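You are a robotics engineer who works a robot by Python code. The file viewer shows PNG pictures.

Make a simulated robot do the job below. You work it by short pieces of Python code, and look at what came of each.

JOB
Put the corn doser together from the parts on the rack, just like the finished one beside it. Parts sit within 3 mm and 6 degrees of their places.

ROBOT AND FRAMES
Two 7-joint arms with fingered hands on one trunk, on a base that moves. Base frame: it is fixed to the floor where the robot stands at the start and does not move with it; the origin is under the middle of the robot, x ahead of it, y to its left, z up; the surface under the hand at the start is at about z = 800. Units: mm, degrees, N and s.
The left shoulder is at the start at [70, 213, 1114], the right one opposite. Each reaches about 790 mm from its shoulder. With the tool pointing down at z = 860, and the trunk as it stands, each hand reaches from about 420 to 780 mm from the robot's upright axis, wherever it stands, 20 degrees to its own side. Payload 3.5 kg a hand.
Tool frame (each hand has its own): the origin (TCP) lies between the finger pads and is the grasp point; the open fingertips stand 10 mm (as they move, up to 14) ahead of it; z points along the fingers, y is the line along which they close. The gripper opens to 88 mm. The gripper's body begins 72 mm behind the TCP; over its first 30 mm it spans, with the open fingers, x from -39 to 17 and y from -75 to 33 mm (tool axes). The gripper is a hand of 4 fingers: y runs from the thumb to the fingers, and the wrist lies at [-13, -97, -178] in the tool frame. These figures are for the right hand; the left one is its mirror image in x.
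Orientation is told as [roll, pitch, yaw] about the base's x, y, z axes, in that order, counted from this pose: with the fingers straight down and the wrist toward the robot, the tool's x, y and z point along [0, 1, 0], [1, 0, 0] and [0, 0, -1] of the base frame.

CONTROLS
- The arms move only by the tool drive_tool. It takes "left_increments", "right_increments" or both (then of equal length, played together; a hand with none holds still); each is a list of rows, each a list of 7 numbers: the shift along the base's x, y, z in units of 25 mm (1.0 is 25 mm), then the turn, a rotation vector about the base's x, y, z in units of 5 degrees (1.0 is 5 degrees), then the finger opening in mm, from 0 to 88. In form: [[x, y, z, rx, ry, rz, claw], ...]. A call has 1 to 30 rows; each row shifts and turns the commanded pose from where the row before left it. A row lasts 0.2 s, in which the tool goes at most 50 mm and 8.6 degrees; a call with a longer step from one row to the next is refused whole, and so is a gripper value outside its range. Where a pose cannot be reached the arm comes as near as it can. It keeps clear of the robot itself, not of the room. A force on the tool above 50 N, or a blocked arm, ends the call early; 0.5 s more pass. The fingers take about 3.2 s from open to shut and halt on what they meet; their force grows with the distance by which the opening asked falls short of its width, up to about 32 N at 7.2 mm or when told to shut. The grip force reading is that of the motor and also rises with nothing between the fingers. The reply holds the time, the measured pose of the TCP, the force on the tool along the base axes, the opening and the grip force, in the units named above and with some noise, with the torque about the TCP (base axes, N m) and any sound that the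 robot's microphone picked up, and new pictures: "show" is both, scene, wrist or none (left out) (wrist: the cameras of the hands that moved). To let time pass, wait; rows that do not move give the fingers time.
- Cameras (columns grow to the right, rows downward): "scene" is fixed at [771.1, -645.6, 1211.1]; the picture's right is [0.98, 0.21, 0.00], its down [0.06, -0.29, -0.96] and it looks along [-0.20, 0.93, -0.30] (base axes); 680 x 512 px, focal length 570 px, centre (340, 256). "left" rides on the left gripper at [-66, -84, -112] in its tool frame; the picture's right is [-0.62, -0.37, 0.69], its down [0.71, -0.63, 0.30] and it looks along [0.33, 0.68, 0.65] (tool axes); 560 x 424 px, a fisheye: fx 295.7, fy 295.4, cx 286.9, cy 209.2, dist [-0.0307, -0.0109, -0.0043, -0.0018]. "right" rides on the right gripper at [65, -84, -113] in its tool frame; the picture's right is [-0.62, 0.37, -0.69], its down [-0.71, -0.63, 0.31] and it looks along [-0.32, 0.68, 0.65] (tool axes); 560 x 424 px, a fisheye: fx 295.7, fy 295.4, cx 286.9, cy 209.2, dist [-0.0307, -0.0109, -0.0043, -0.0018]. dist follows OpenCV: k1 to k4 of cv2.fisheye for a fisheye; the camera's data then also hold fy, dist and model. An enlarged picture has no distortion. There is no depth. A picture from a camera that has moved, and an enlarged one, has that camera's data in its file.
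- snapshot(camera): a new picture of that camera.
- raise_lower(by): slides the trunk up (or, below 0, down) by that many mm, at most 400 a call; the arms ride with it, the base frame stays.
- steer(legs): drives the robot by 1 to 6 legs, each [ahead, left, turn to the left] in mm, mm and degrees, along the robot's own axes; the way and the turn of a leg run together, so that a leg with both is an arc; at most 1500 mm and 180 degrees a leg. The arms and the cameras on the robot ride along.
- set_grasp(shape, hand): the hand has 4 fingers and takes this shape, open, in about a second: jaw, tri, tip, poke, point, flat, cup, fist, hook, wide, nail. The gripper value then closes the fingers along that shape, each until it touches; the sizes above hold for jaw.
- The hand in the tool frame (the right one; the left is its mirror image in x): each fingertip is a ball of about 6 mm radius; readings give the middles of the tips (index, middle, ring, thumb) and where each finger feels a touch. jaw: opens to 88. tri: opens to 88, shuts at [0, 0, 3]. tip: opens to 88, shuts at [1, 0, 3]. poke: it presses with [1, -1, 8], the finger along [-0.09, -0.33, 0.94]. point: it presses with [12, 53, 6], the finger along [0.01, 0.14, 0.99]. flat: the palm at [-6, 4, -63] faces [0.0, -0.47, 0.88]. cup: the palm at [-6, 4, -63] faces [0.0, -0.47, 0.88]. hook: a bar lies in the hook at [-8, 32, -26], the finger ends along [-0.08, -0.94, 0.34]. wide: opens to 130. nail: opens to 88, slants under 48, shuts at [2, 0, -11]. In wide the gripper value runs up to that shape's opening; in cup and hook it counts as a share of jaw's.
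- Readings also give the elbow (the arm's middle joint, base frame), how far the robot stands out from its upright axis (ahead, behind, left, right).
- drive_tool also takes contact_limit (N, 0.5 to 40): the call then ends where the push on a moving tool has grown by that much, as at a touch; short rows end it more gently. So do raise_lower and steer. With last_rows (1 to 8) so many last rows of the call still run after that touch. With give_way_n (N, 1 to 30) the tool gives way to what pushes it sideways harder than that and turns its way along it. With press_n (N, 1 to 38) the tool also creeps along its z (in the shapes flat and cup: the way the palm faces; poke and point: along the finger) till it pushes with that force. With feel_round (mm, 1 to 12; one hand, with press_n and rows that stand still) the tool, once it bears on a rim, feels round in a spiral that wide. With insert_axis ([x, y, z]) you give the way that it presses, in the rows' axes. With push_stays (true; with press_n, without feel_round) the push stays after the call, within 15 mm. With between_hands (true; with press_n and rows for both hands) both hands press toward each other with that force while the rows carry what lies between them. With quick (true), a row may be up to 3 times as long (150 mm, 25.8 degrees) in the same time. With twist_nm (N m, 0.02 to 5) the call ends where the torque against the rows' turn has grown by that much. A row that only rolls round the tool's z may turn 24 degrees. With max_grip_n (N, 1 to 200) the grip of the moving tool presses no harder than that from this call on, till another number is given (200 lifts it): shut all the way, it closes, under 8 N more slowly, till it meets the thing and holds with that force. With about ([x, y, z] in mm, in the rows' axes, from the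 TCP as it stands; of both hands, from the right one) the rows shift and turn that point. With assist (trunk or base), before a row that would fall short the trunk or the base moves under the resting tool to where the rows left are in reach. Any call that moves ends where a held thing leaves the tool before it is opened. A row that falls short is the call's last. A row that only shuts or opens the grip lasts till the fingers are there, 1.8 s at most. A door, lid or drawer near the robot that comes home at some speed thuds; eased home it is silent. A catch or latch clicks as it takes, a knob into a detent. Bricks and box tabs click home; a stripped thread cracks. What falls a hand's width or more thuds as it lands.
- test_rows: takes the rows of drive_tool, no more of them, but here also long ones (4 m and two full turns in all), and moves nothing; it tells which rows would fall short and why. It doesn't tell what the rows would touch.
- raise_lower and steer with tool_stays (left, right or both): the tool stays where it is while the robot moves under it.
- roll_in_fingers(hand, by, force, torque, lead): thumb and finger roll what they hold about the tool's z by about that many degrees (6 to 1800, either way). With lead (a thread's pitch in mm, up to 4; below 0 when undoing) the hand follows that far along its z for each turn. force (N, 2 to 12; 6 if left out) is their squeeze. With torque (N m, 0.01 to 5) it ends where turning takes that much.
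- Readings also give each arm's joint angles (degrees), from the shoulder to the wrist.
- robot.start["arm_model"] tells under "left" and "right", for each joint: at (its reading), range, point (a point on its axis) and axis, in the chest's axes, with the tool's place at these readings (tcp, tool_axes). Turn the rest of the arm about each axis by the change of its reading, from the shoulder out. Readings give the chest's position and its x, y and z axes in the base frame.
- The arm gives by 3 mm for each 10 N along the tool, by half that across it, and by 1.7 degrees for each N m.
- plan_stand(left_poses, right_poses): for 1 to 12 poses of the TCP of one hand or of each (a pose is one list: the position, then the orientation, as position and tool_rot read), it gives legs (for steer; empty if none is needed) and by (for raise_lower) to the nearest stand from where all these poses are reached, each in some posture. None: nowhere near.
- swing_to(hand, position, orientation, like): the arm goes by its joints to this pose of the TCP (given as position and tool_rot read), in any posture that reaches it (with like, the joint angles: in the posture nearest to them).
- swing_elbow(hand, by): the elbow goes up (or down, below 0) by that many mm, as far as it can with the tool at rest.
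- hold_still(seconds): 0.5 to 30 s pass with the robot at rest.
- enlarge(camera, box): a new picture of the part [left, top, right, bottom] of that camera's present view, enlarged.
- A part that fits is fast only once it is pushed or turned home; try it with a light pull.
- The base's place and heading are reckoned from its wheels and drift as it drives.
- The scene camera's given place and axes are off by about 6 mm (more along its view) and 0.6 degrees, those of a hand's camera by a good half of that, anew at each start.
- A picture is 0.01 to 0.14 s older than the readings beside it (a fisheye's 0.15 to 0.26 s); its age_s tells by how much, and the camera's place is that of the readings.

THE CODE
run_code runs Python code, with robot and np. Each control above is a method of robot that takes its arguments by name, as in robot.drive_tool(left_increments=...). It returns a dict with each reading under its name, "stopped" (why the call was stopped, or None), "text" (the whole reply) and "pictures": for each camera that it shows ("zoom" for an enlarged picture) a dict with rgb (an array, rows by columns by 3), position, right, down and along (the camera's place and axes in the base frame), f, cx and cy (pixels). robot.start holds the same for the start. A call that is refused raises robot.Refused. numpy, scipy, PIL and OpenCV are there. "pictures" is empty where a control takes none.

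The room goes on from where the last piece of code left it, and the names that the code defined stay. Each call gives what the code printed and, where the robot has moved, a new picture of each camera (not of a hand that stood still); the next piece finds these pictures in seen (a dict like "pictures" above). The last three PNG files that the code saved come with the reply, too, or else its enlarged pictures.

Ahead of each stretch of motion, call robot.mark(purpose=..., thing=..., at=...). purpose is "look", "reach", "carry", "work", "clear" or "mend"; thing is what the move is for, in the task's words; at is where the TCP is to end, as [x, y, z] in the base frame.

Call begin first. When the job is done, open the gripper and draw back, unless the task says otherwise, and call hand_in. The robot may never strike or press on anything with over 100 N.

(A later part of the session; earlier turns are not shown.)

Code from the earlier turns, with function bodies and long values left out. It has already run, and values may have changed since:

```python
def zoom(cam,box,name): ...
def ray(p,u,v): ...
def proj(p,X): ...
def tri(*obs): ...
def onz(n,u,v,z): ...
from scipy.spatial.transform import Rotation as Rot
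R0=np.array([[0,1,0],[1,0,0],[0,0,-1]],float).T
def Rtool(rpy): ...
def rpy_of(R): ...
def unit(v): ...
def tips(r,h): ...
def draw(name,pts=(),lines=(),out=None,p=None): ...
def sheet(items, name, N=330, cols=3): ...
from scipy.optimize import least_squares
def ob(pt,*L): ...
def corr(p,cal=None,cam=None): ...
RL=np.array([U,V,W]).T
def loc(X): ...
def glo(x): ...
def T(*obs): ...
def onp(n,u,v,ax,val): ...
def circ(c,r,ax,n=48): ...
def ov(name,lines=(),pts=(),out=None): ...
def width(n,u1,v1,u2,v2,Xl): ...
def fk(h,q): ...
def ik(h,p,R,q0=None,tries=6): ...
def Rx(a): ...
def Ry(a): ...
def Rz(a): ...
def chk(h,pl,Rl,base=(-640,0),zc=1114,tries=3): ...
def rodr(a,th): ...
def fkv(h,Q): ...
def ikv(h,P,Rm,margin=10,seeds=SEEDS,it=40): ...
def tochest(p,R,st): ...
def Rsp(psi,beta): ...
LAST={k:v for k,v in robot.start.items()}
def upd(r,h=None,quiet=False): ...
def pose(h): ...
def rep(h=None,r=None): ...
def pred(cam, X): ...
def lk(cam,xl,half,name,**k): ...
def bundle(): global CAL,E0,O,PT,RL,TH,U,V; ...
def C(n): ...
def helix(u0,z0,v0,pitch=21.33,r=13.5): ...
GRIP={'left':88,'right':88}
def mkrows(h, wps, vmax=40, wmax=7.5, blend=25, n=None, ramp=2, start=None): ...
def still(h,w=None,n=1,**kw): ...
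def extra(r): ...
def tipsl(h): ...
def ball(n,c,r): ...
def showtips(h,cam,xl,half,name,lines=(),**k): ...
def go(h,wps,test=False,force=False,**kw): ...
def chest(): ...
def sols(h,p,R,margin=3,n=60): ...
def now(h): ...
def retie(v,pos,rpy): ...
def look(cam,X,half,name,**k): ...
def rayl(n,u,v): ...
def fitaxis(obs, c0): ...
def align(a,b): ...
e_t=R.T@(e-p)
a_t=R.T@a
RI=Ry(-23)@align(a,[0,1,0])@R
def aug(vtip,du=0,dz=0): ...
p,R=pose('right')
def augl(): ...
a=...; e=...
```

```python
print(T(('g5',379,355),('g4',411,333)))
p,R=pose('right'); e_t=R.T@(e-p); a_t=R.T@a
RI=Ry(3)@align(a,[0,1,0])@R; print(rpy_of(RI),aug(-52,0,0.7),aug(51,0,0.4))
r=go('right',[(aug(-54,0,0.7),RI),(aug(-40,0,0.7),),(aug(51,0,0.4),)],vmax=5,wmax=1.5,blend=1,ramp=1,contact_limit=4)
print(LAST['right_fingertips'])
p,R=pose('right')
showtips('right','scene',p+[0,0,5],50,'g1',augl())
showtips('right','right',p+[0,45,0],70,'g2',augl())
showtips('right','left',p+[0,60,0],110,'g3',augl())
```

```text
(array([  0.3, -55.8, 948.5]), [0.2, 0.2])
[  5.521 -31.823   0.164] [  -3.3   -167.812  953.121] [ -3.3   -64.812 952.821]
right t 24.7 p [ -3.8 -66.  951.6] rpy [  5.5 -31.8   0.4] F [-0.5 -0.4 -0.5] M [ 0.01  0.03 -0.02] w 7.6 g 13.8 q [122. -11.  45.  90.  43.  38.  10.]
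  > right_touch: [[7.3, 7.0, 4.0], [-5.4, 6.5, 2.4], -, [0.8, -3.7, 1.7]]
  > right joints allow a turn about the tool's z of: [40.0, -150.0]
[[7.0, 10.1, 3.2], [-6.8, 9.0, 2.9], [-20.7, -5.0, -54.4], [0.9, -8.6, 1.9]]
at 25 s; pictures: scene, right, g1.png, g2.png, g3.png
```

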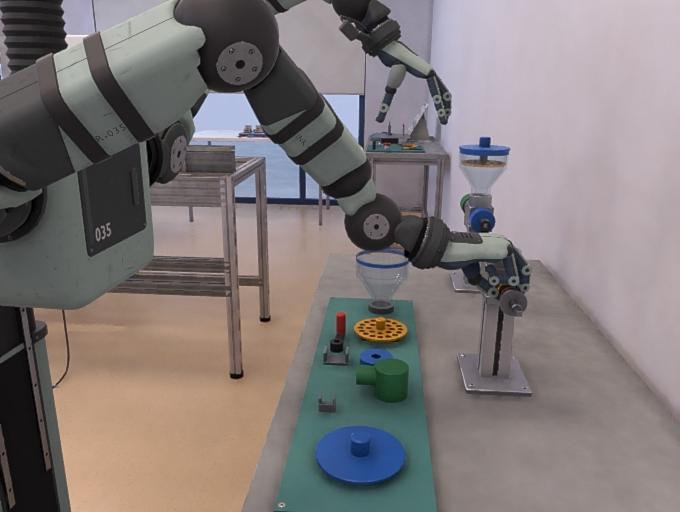

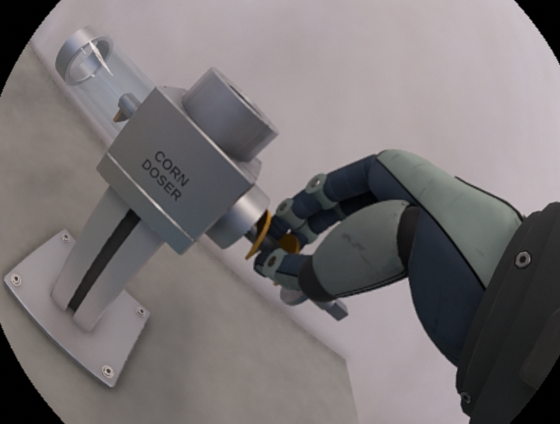

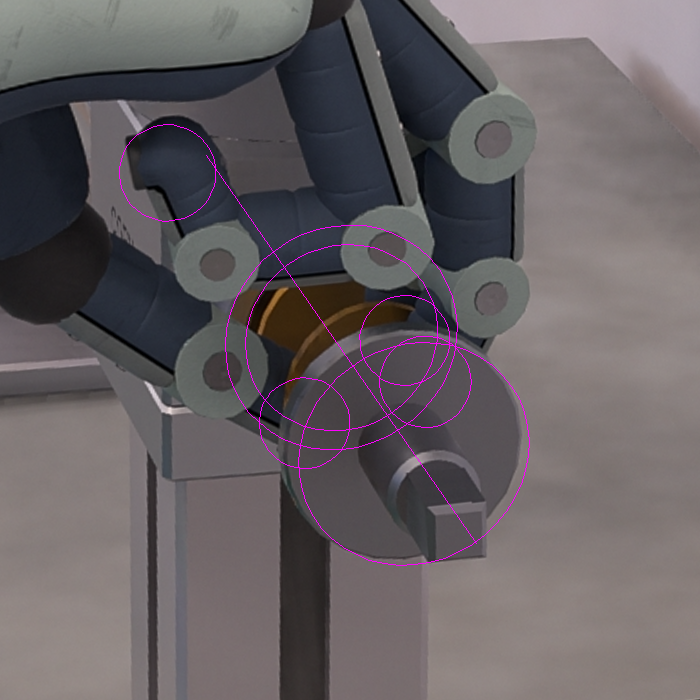

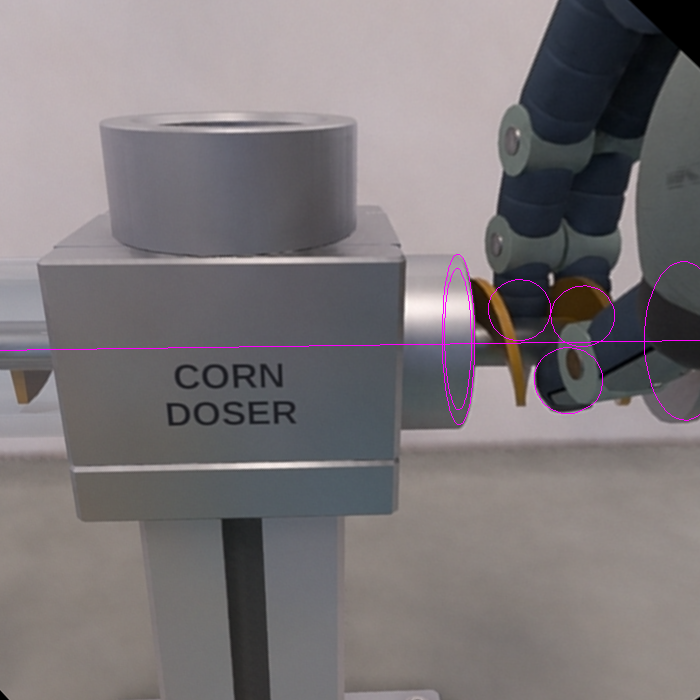

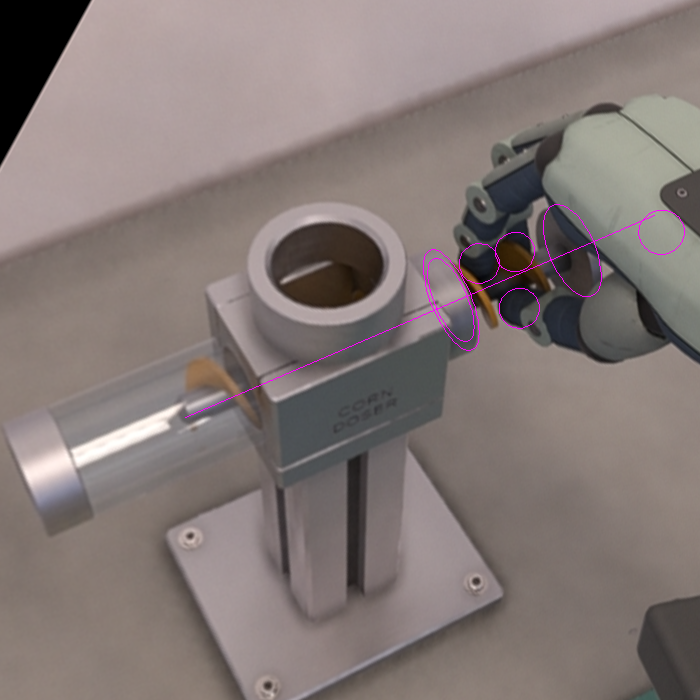

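```python
print([onp('g1',u,v,1,-125) for u,v in [(428,506),(485,502),(486,557),(430,562)]])
robot.mark(purpose='reach',thing='auger',at=glo([-1.5,-106,951.5]).round().tolist())
RJ=Ry(-32)@R0
r=still('right',44)
r=go('right',[([-2,-106,951.5],RJ,44)],vmax=14,ramp=1,hold=1)
print(LAST['right_fingertips'])
p,R=pose('right')
showtips('right','scene',[0,-110,952],35,'g1')
showtips('right','right',[0,-95,950],45,'g2')
```

```text
[array([  -6.9, -125. ,  955.4]), array([   1. , -125. ,  955.4]), array([   1.2, -125. ,  947.5]), array([  -6.5, -125. ,  947.4])]
right t 26.5 p [ -3.9 -66.4 951.8] rpy [  5.5 -31.8   0.4] F [ 0.1  0.5 -0.7] M [-0.02  0.01  0.  ] w 43.2 g 0.1 q [122. -11.  45.  90.  43.  38.  10.]
  > left_mean force: [0.06, -0.21, 0.0]
  > right_mean force: [0.04, -0.03, -0.2]
  > right joints allow a turn about the tool's z of: [40.0, -150.0]
right t 27.6 p [  -4.4 -104.8  952.8] rpy [ -0.2 -32.1  -0.2] F [-0.4 -0.3 -0.2] M [ 0.03 -0.02  0.  ] w 43.0 g 0.1 q [123. -10.  43.  93.  48.  38.  11.]
  > right joints allow a turn about the tool's z of: [40.0, -170.0]
[[7.5, 27.9, 2.7], [-7.5, 27.8, 2.2], [-21.0, -5.8, -47.1], [-0.9, -28.1, 2.1]]
at 28 s; pictures: scene, right, g1.png, g2.png
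```

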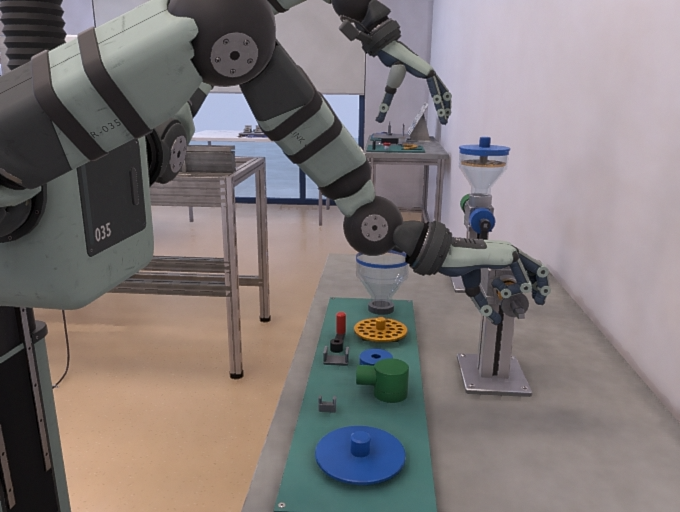

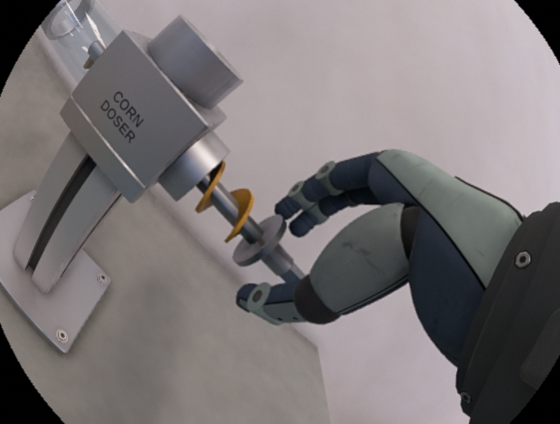

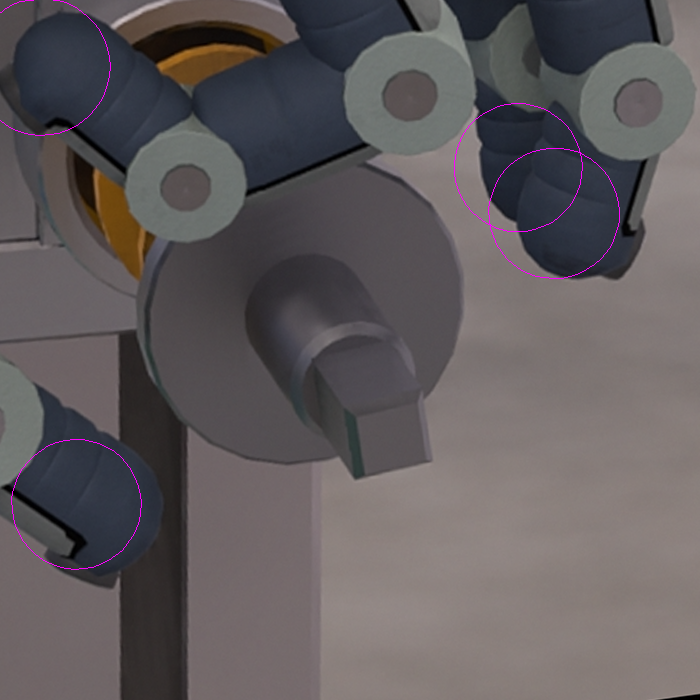

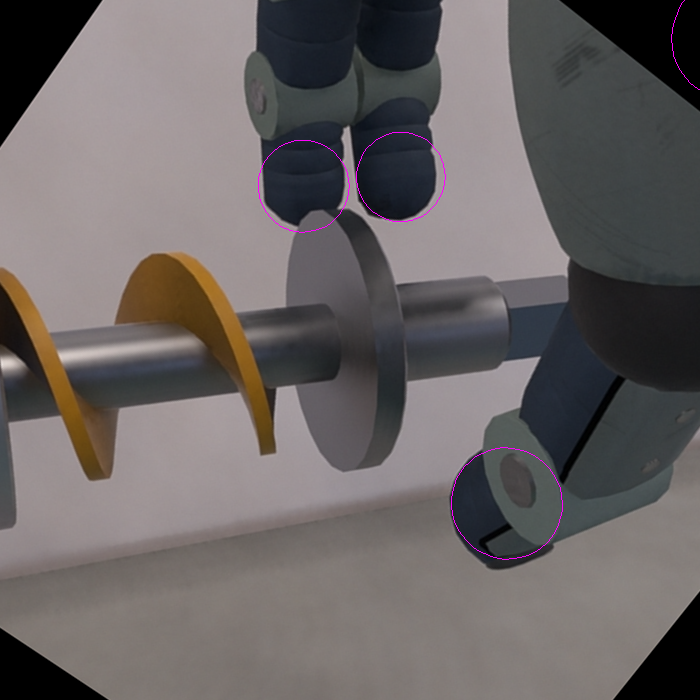

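```python
tl_=tipsl('right')
sheet([('right',pred('right',PT[n]),16,'e3r'+n) for n in ['sA','sB','sC']]+[('left',pred('left',glo(tl_[3])),20,'e3lt'),('left',pred('left',glo(tl_[0])),20,'e3li'),('left',pred('left',glo([0,-87,950])),25,'e3ld')],'sh5',N=330,cols=3)
for n in ['sA','sB','sC']: print(n,proj(C('e3r'+n),PT[n]))
print(proj(C('e3lt'),glo(tl_[3])),proj(C('e3li'),glo(tl_[0])),tl_)
print(now('right')[0],LAST['chest position'],LAST['left_position'])
```

```text
e3rsA fail -7 is not a number from 0 to 560
Traceback (most recent call last):
  File "code38", line 4, in <module>
    for n in ['sA','sB','sC']: print(n,proj(C('e3r'+n),PT[n]))
                                            ~^^^^^^^^^
  File "code21", line 38, in C
    p=Z[n]; q=corr(p)
      ~^^^
KeyError: 'e3rsA'
at 28 s; pictures: sh5.png
```

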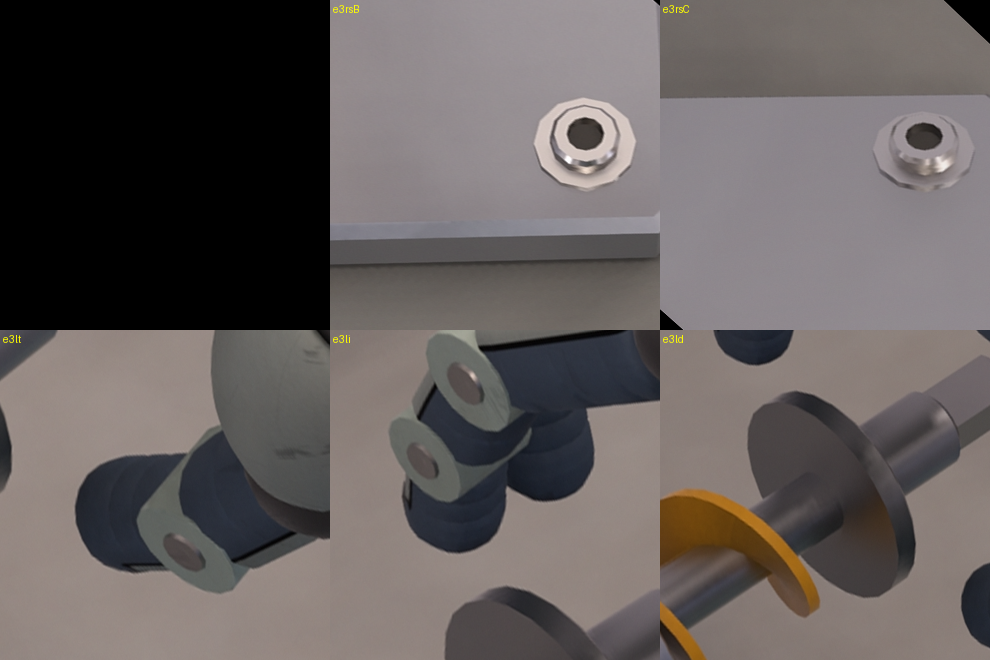

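```python
for n in ['sB','sC']: print(n,proj(C('e3r'+n),PT[n]))
print(proj(C('e3lt'),glo(tl_[3])),proj(C('e3li'),glo(tl_[0])),tl_)
print(now('right')[0],pose('right')[0],now('left')[0],pose('left')[0],LAST['chest position'],LAST['left_position'],LAST['left_tool_rot'])
print('thumb',T(('g1',99,511),('e3lt',134,514)))
print(seen['right']['position'],seen['right']['age_s'],robot.snapshot(camera='right')['pictures']['right']['position'])
```

```text
sB [[492.116 130.877]]
sC [[823.997 135.427]]
[[172.484 497.065]] [[501.577 496.767]] [[  20.701  -97.437  965.317]
 [  20.267 -112.434  965.731]
 [ -34.468 -125.559  989.679]
 [ -27.103 -105.658  936.091]]
[  -0.687 -104.86   953.93 ] [  -4.41  -104.835  952.8  ] [-126.028  167.961 1157.374] [-125.402  167.308 1157.1  ] [239.7, -38.5, 1113.5] [699.9, 280.4, 1157.1] [-0.1, 0.1, 3.4]
thumb (array([ -24. , -102.1,  933.6]), [0.0, 0.0])
[ 719.2   74.7 1004.4] 0.218 [ 719.2   74.7 1004.4]
at 28 s; pictures: none, as the robot has not moved
```

```python
def settle(h,s=0.5): r=robot.hold_still(seconds=s); upd(r,h); extra(r); return r
settle('right',0.6)
tl_=tipsl('right')
sheet([('right',pred('right',PT[n]),16,'e3r'+n) for n in ['sB','sC']]+[('scene',pred('scene',glo(tl_[3])),20,'e3st'),('left',pred('left',glo(tl_[3])),20,'e3lt'),('left',pred('left',glo(tl_[0])),20,'e3li'),('left',pred('left',glo([0,-87,950])),25,'e3ld')],'sh5',N=330,cols=3)
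for n in ['sB','sC']: print(n,proj(C('e3r'+n),PT[n]))
print(proj(C('e3st'),glo(tl_[3])),proj(C('e3lt'),glo(tl_[3])),proj(C('e3li'),glo(tl_[0])),tl_)
print(now('right')[0],pose('right')[0])
showtips('right','scene',[0,-110,952],35,'g1')
showtips('right','right',[0,-95,950],45,'g2')
```

```text
right t 28.2 p [  -3.2 -104.2  952.5] rpy [ -0.2 -32.1  -0.2] F [-0.5  0.3  0.5] M [ 0.01 -0.   -0.03] w 43.0 g 0.1 q [123. -10.  43.  92.  48.  37.  11.]
  > left_mean force: [-0.1, -0.03, 0.33]
  > right_mean force: [-0.15, -0.43, -0.01]
sB [[155.942 152.206]]
sC [[488.796 156.466]]
[[824.971 164.865]] [[173.187 496.033]] [[502.128 495.672]] [[  21.893  -96.782  965.017]
 [  21.459 -111.778  965.431]
 [ -33.276 -124.904  989.379]
 [ -25.911 -105.003  935.791]]
[  -1.287 -103.643  952.454] [  -3.218 -104.179  952.5  ]
at 28 s; pictures: scene, sh5.png, g1.png, g2.png
```

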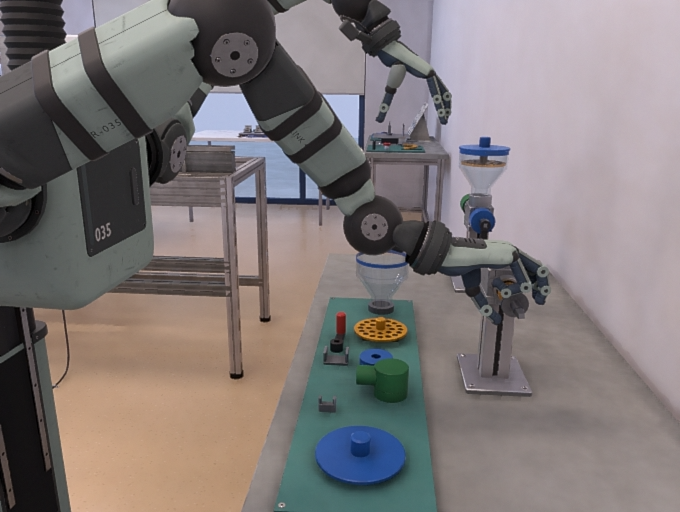

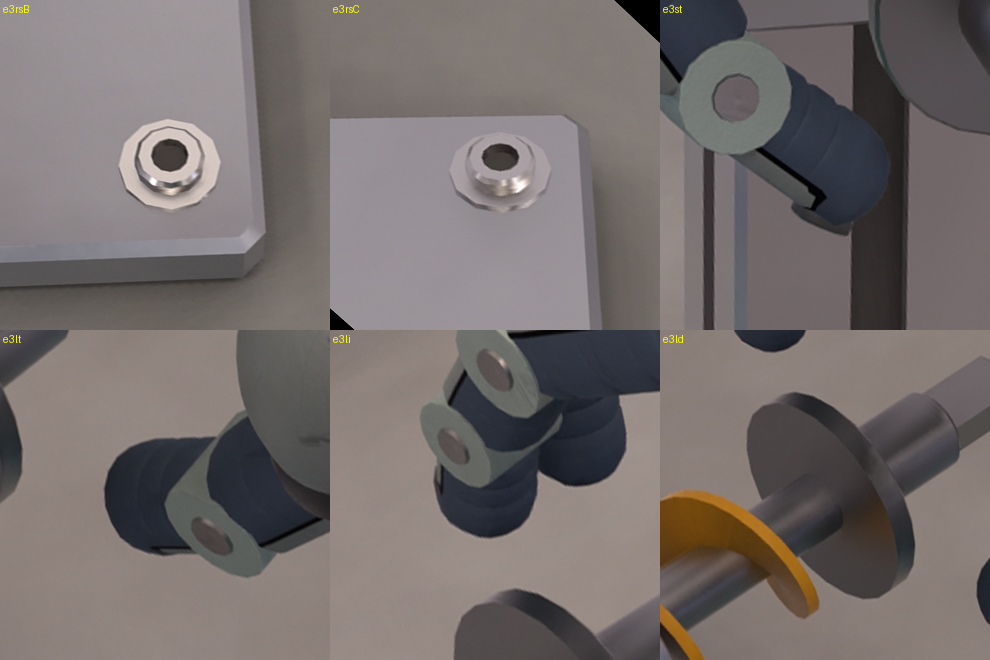

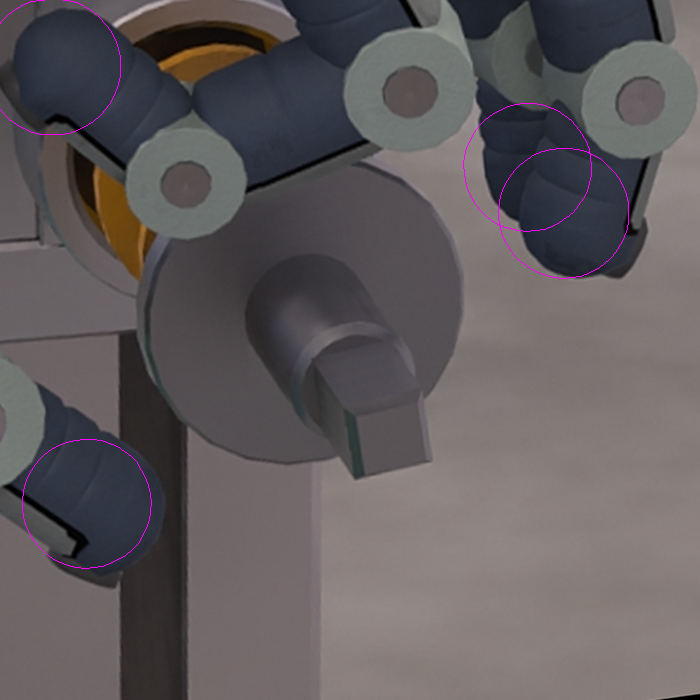

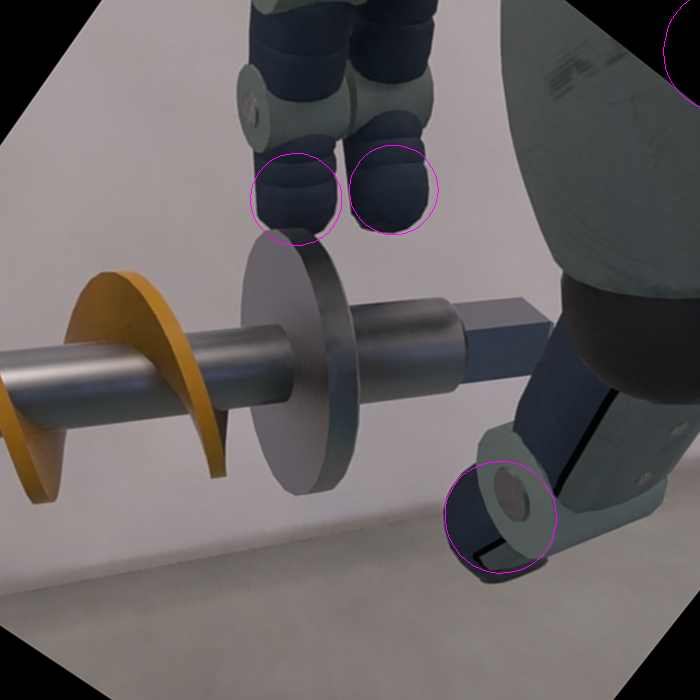

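```python
dsc=T(('g1',306,313),('g2',311,361)); sq=T(('g1',393,440),('g2',537,335)); print(dsc,sq)
def sqroll(n,pts,v):
    Q=np.array([(lambda o,d:o+d*(v-o[1])/d[1])(*rayl(n,*x)) for x in pts])[:,[0,2]]
    E=np.roll(Q,-1,0)-Q; ang=-((np.degrees(np.arctan2(E[:,1],E[:,0]))+45)%90-45)
    print('centre',Q.mean(0).round(1),'roll about +v',ang.round(1),ang.mean().round(1),'sides',np.linalg.norm(E,axis=1).round(1))
sqroll('g1',[(356,412),(422,399),(432,462),(364,477)],sq[0][1])
p,R=pose('right')
jc=(dsc[0]+sq[0])/2; jc[1]=dsc[0][1]-15.5
tg=jc-RJ@[0,0.5,2.0]-[1.0,0,0]; print(tg)
r=go('right',[(tg,RJ,34)],ramp=0,n=2)
r=still('right',0,n=2,max_grip_n=18)
settle('right')
showtips('right','scene',[0,-110,952],35,'g1')
showtips('right','right',[0,-85,950],45,'g2')
```

```text
(array([  0.2, -90.9, 948.7]), [0.2, 0.2]) (array([   0.6, -124.7,  947.9]), [0.0, 0.0])
centre [  0.7 948.2] roll about +v [-6.6 -9.2 -7.9 -7.1] -7.7 sides [6.7 6.9 7.  7. ]
[  -2.084 -106.4    949.731]
right t 29.1 p [  -2.2 -106.3  949.4] rpy [  0.3 -31.9  -0. ] F [-0.6 -0.1  0.3] M [0.01 0.01 0.  ] w 34.9 g 0.0 q [123.  -9.  42.  93.  46.  38.  10.]
  > right joints allow a turn about the tool's z of: [50.0, -170.0]
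right t 31.6 p [  -2.  -106.2  949.3] rpy [  0.3 -31.9  -0.1] F [0.3 0.9 0.6] M [ 0.01 -0.01  0.  ] w 7.3 g 12.2 q [123.  -9.  42.  93.  46.  38.  10.]
  > left_mean force: [-0.22, -0.12, 0.08]
  > right_mean force: [0.12, 0.02, 0.22]
  > right_touch: [[8.9, 5.5, 1.0], [-5.1, 3.1, 2.4], -, [-0.5, -5.6, 1.4]]
  > right joints allow a turn about the tool's z of: [50.0, -170.0]
right t 32.1 p [  -1.9 -106.2  949.3] rpy [  0.3 -31.9  -0.1] F [-0.3 -0.4  0.9] M [ 0.04 -0.02  0.  ] w 7.1 g 13.2 q [123.  -9.  42.  93.  46.  38.  10.]
  > left_mean force: [0.17, 0.16, -0.11]
  > right_mean force: [-0.05, -0.08, -0.41]
  > right_touch: [[8.1, 6.0, 0.7], [-6.1, 2.8, 1.5], -, [0.4, -6.1, 1.2]]
at 32 s; pictures: scene, right, g1.png, g2.png
```

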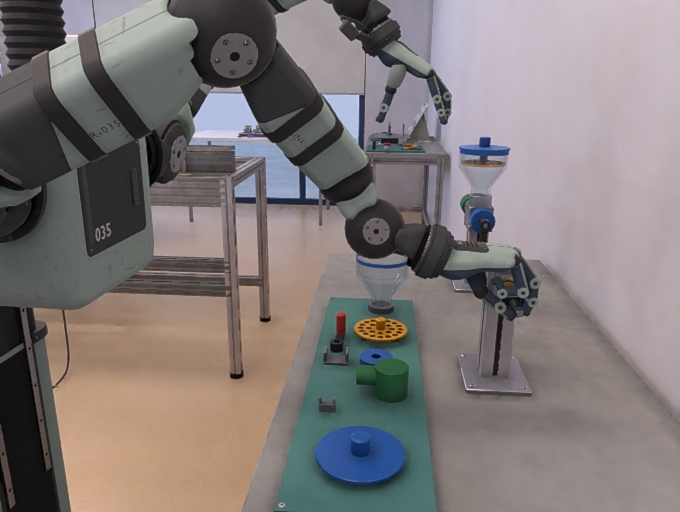

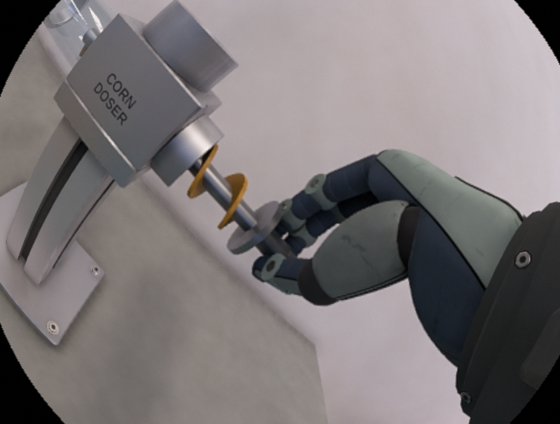

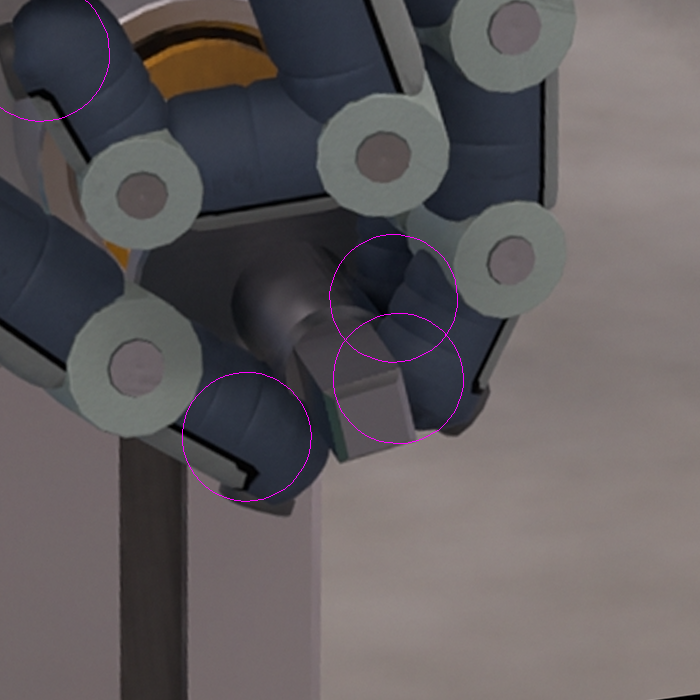

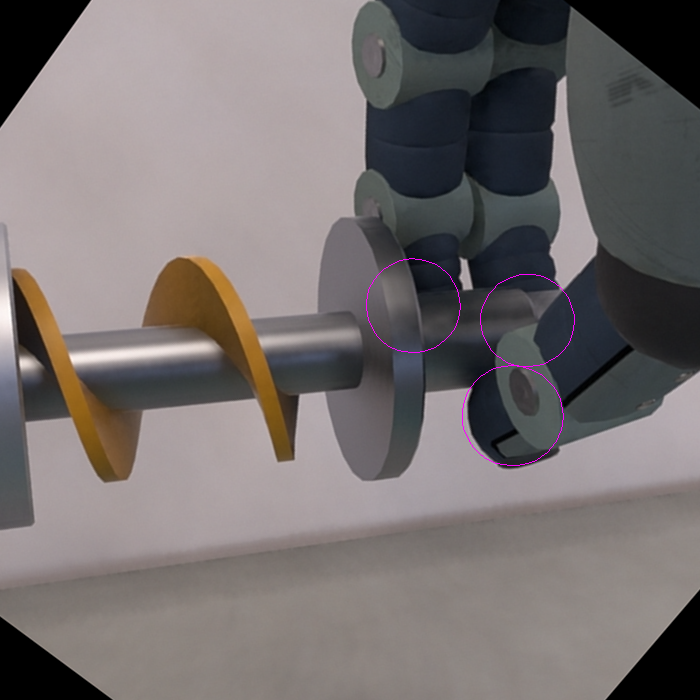

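```python
sqroll('g1',[(336,391),(402,374),(414,438),(347,460)],-124.7)
robot.mark(purpose='work',thing='auger',at=glo([-1.5,-63,950]).round().tolist())
p,R=pose('right'); c=p+R@[0,0,1.5]
R2=Ry(11)@R; p2=c+[0.5,0,0]-R2@[0,0,1.5]
r=go('right',[(p2+[0,25,0],R2),(p2+[0,48,0],)],vmax=4,wmax=2.5,blend=2,ramp=1,contact_limit=6)
settle('right')
showtips('right','scene',[0,-70,952],35,'g1')
showtips('right','right',[0,-50,950],35,'g2')
lk('left',[0,20,950],100,'g3')
```

```text
centre [ -1.2 950.7] roll about +v [-10.2 -10.7 -14.2  -9. ] -11.0 sides [6.8 7.  7.  7.5]
right t 35.6 p [  0.9 -63.5 948.8] rpy [ -0.2 -21.2   0.1] F [-0.7 -3.9  0.3] M [-0.02 -0.03 -0.03] w 6.6 g 18.2 q [122. -14.  46.  80.  47.  20.   4.]
STOPPED stopped in row 14 (right hand): the force on the tool changed by as much as was asked; the commanded pose now lies on the row's line, as far along as the tool got
  > right_touch: [[5.9, 5.5, 0.7], [-7.4, 3.1, 1.9], -, [-0.1, -5.8, 0.8]]
  > right joints allow a turn about the tool's z of: [20.0, -120.0]
  > stopped in row 14 (right hand): the force on the tool changed by as much as was asked; the commanded pose now lies on the row's line, as far along as the tool got
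right t 36.2 p [  0.9 -63.5 948.8] rpy [ -0.1 -21.2   0.1] F [-0.7 -3.8 -0.2] M [ 0.    0.01 -0.01] w 6.6 g 18.1 q [122. -14.  46.  80.  47.  20.   4.]
  > left_mean force: [0.06, -0.26, 0.13]
  > right_mean force: [-0.03, -4.21, 0.04]
  > right_touch: [[5.4, 4.6, 0.9], [-7.2, 2.8, 2.5], -, [0.2, -6.0, 1.2]]
at 36 s; pictures: scene, right, g1.png, g2.png, g3.png
```

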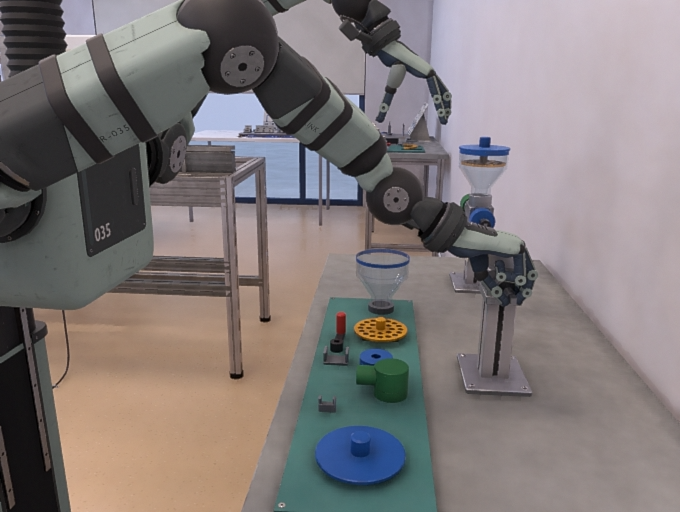

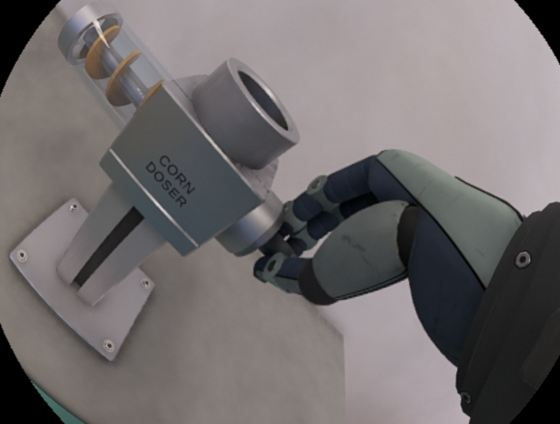

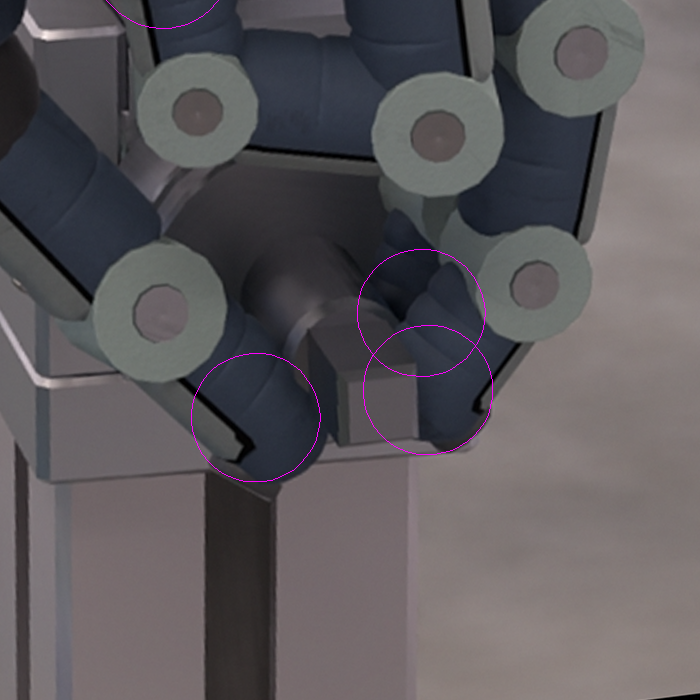

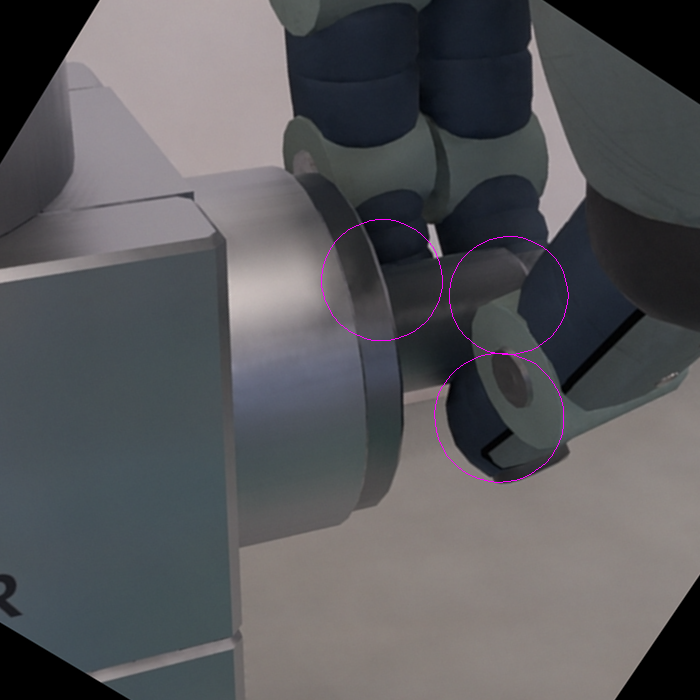

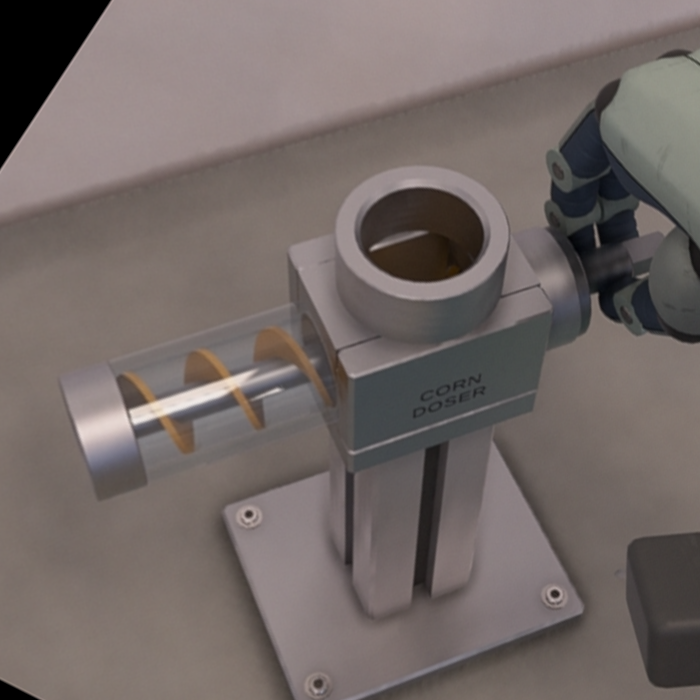

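```python
sqroll('g1',[(349,381),(415,375),(417,438),(350,446)],-83)
RC=Rz(25)@R0
capc=np.array([-170.9,-17.5,823]); pc=capc-RC@[0,0.9,2.5]
p,R=pose('right')
wp=[(p+[-14,-14,26],None,44),(p+[-110,-5,20],Rz(15)@Ry(-8)@R0,62),(pc+[0,0,70],RC,62),(pc+[0,0,24],)]
GRIP['right']=30
if go('right',wp+[(pc,)],test=True):
    robot.mark(purpose='clear',thing='auger',at=glo(wp[0][0]).round().tolist())
    still('right',30)
    robot.mark(purpose='reach',thing='blue cap',at=glo(pc).round().tolist())
    go('right',wp,vmax=30,wmax=6,blend=18,hold=3)
    showtips('right','scene',capc+[0,0,15],55,'g1',[circ([-170.9,-17.5,832.7],23.7,2)])
    showtips('right','right',capc+[0,0,15],50,'g2',[circ([-170.9,-17.5,832.7],23.7,2),circ([-170.9,-17.5,832.7],7.4,2),circ([-170.9,-17.5,809.5],23.7,2)])
    lk('scene',[0,-65,950],28,'g3')
```

```text
centre [  0.2 950.3] roll about +v [-0.9 -2.4 -2.5 -1.3] -1.8 sides [6.7 6.7 6.8 6.8]
10 every row is in reach
right t 38.5 p [ -1.1 -64.3 949.5] rpy [ -0.1 -20.8   0.1] F [-0.3 -0.4  0.2] M [0.02 0.02 0.  ] w 29.5 g 0.1 q [122. -14.  47.  80.  46.  19.   4.]
  > left_mean force: [0.05, -0.02, -0.01]
  > right_mean force: [-0.02, -1.17, -0.35]
  > right joints allow a turn about the tool's z of: [20.0, -120.0]
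right t 41.6 p [-172.1  -17.5  848.9] rpy [-0.  -0.2 25. ] F [ 0.2 -0.1  1. ] M [0.02 0.04 0.04] w 62.5 g 0.0 q [122. -12.  51. 104.  36.  17.  -5.]
  > left_mean force: [0.52, -0.11, -0.32]
  > right_mean force: [0.29, 0.0, 0.41]
  > right joints allow a turn about the tool's z of: [20.0, -140.0]
at 42 s; pictures: scene, right, g1.png, g2.png, g3.png
```

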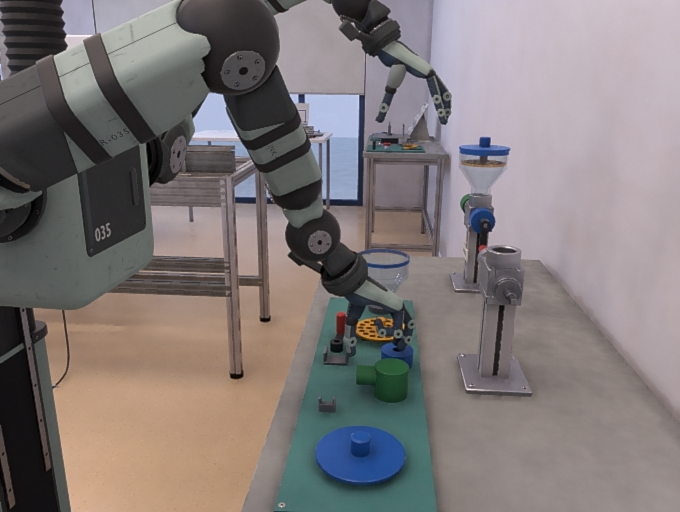

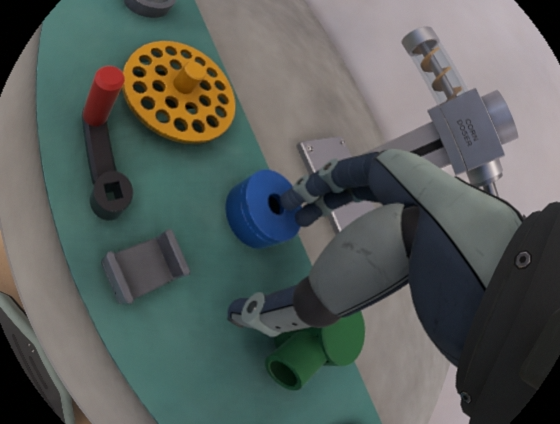

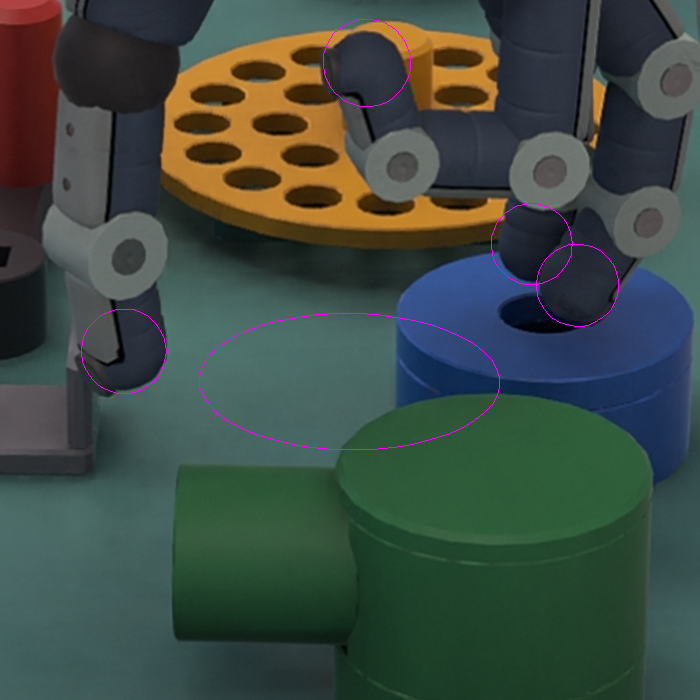

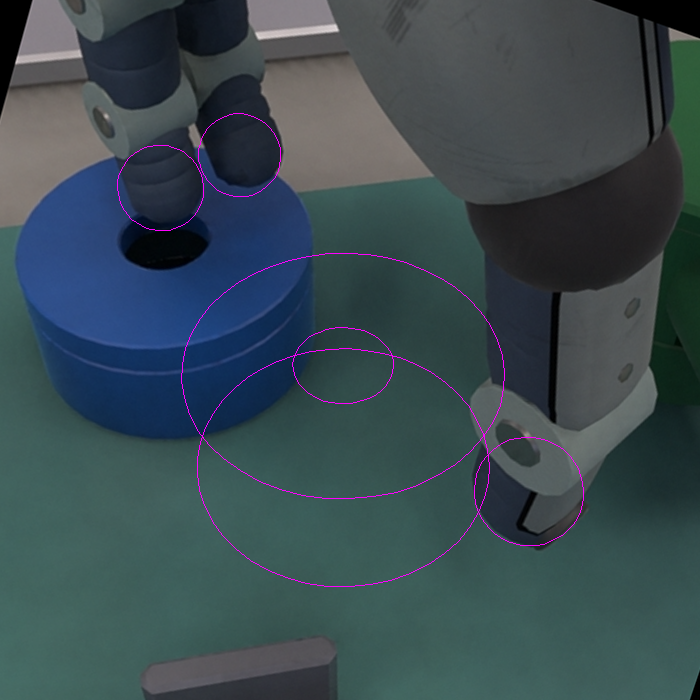

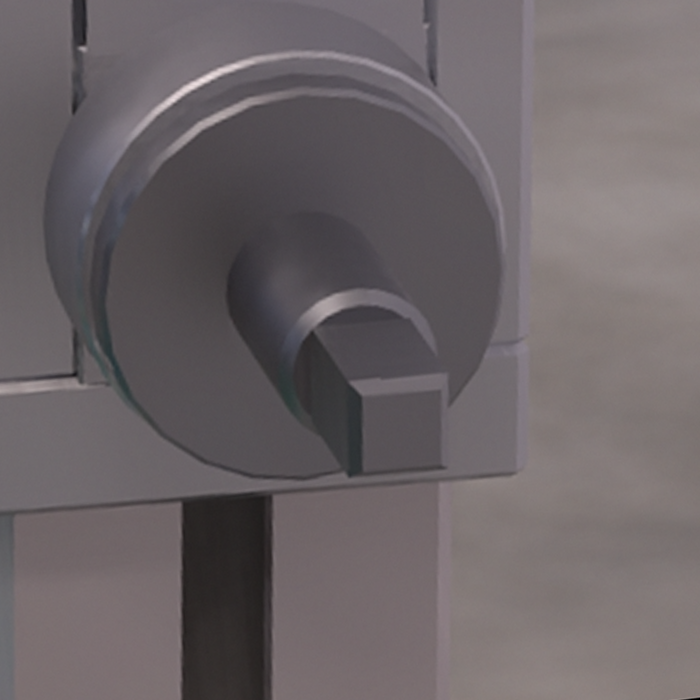

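```python
lk('left',[-150,0,830],60,'g4')
print(T(('g1',544,313),('g2',164,240)),onp('g1',544,313,2,832.7),onp('g2',164,240,2,832.7))
sqroll('g3',[(361,396),(441,390),(442,466),(363,473)],-82.5)
print('disc',onp('g3',303,287,1,-48.3))
lk('left',[-185,130,830],140,'g5',save=False)
ov('g5',[circ([-165.3,105.3,821.5],43.8,2),circ([-165.5,215.2,911.3],48.4,2),circ([-233,43.2,824],10.5,2),circ([-230,91.3,851],8,2)])
lk('scene',[-170,-140,830],100,'g6',save=False)
ov('g6',[circ([-184.6,-223.6,820],50.3,2),circ([-149.8,-81.1,850],23,2)])
```

```text
(array([-139.7,    6.5,  833. ]), [0.0, 0.0]) [-139.7    7.2  832.7] [-139.4    6.6  832.7]
centre [  0.  949.4] roll about +v [-0.  -1.4 -0.7 -1.9] -1.0 sides [6.4 6.4 6.4 6.5]
disc [  0.  -48.3 949.5]
at 42 s; pictures: g4.png, g5_o.png, g6_o.png
```

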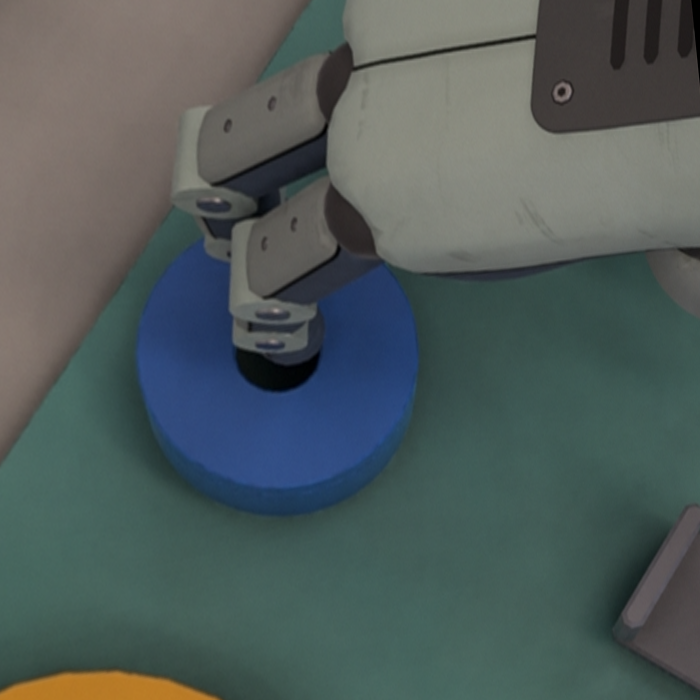

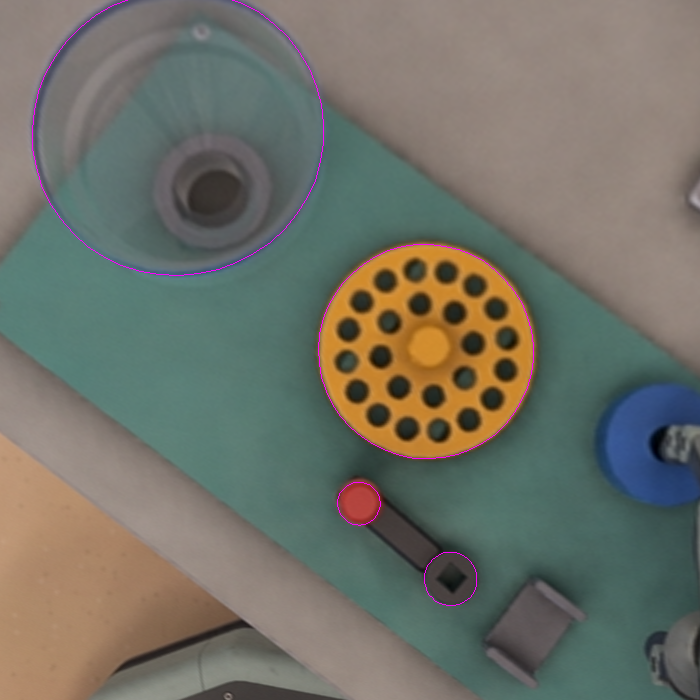

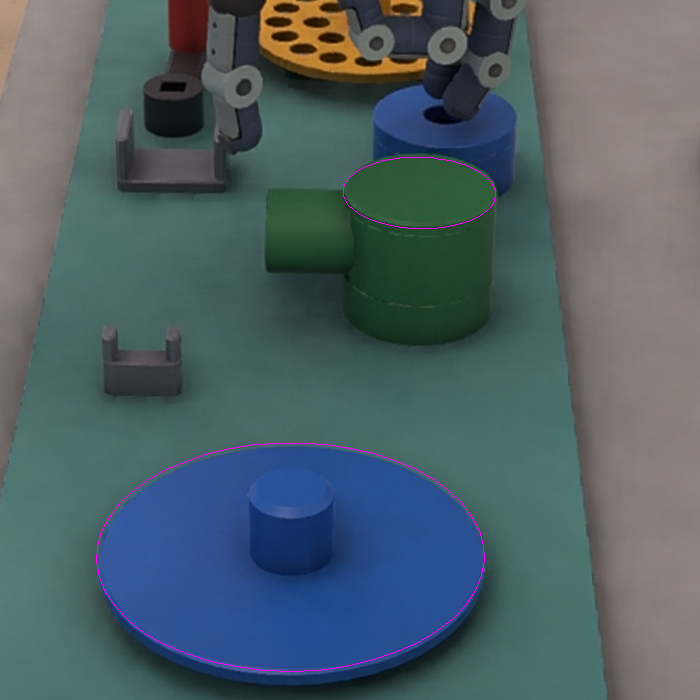

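```python
RC=Rz(30)@R0
capc=np.array([-139.6,6.6,823]); pc=capc-RC@[0,0.9,2.5]
robot.mark(purpose='reach',thing='blue cap',at=glo(pc).round().tolist())
r=go('right',[(pc+[0,0,22],RC,62),(pc,)],vmax=12,blend=5,ramp=1,hold=2)
def capl(c,a=(0,0,-1)):
    a=np.array(a,float); c=np.array(c); return [circ(c,23.7,a),circ(c,7.4,a),circ(c+23.3*a,23.7,a)]
showtips('right','scene',capc+[0,0,10],50,'g1',capl([-139.6,6.6,832.8]))
showtips('right','right',capc+[0,0,5],45,'g2',capl([-139.6,6.6,832.8]))
```

```text
right t 43.5 p [-139.8    5.9  825.4] rpy [ 0.2  0.  30.2] F [0.1 0.2 0. ] M [-0.01  0.02  0.05] w 62.5 g 0.0 q [116. -14.  47.  92.  29.  12. -16.]
  > left_mean force: [-0.35, -0.17, 0.3]
  > right_mean force: [-0.19, 0.16, -0.6]
  > right joints allow a turn about the tool's z of: [20.0, -110.0]
at 44 s; pictures: scene, right, g1.png, g2.png
```

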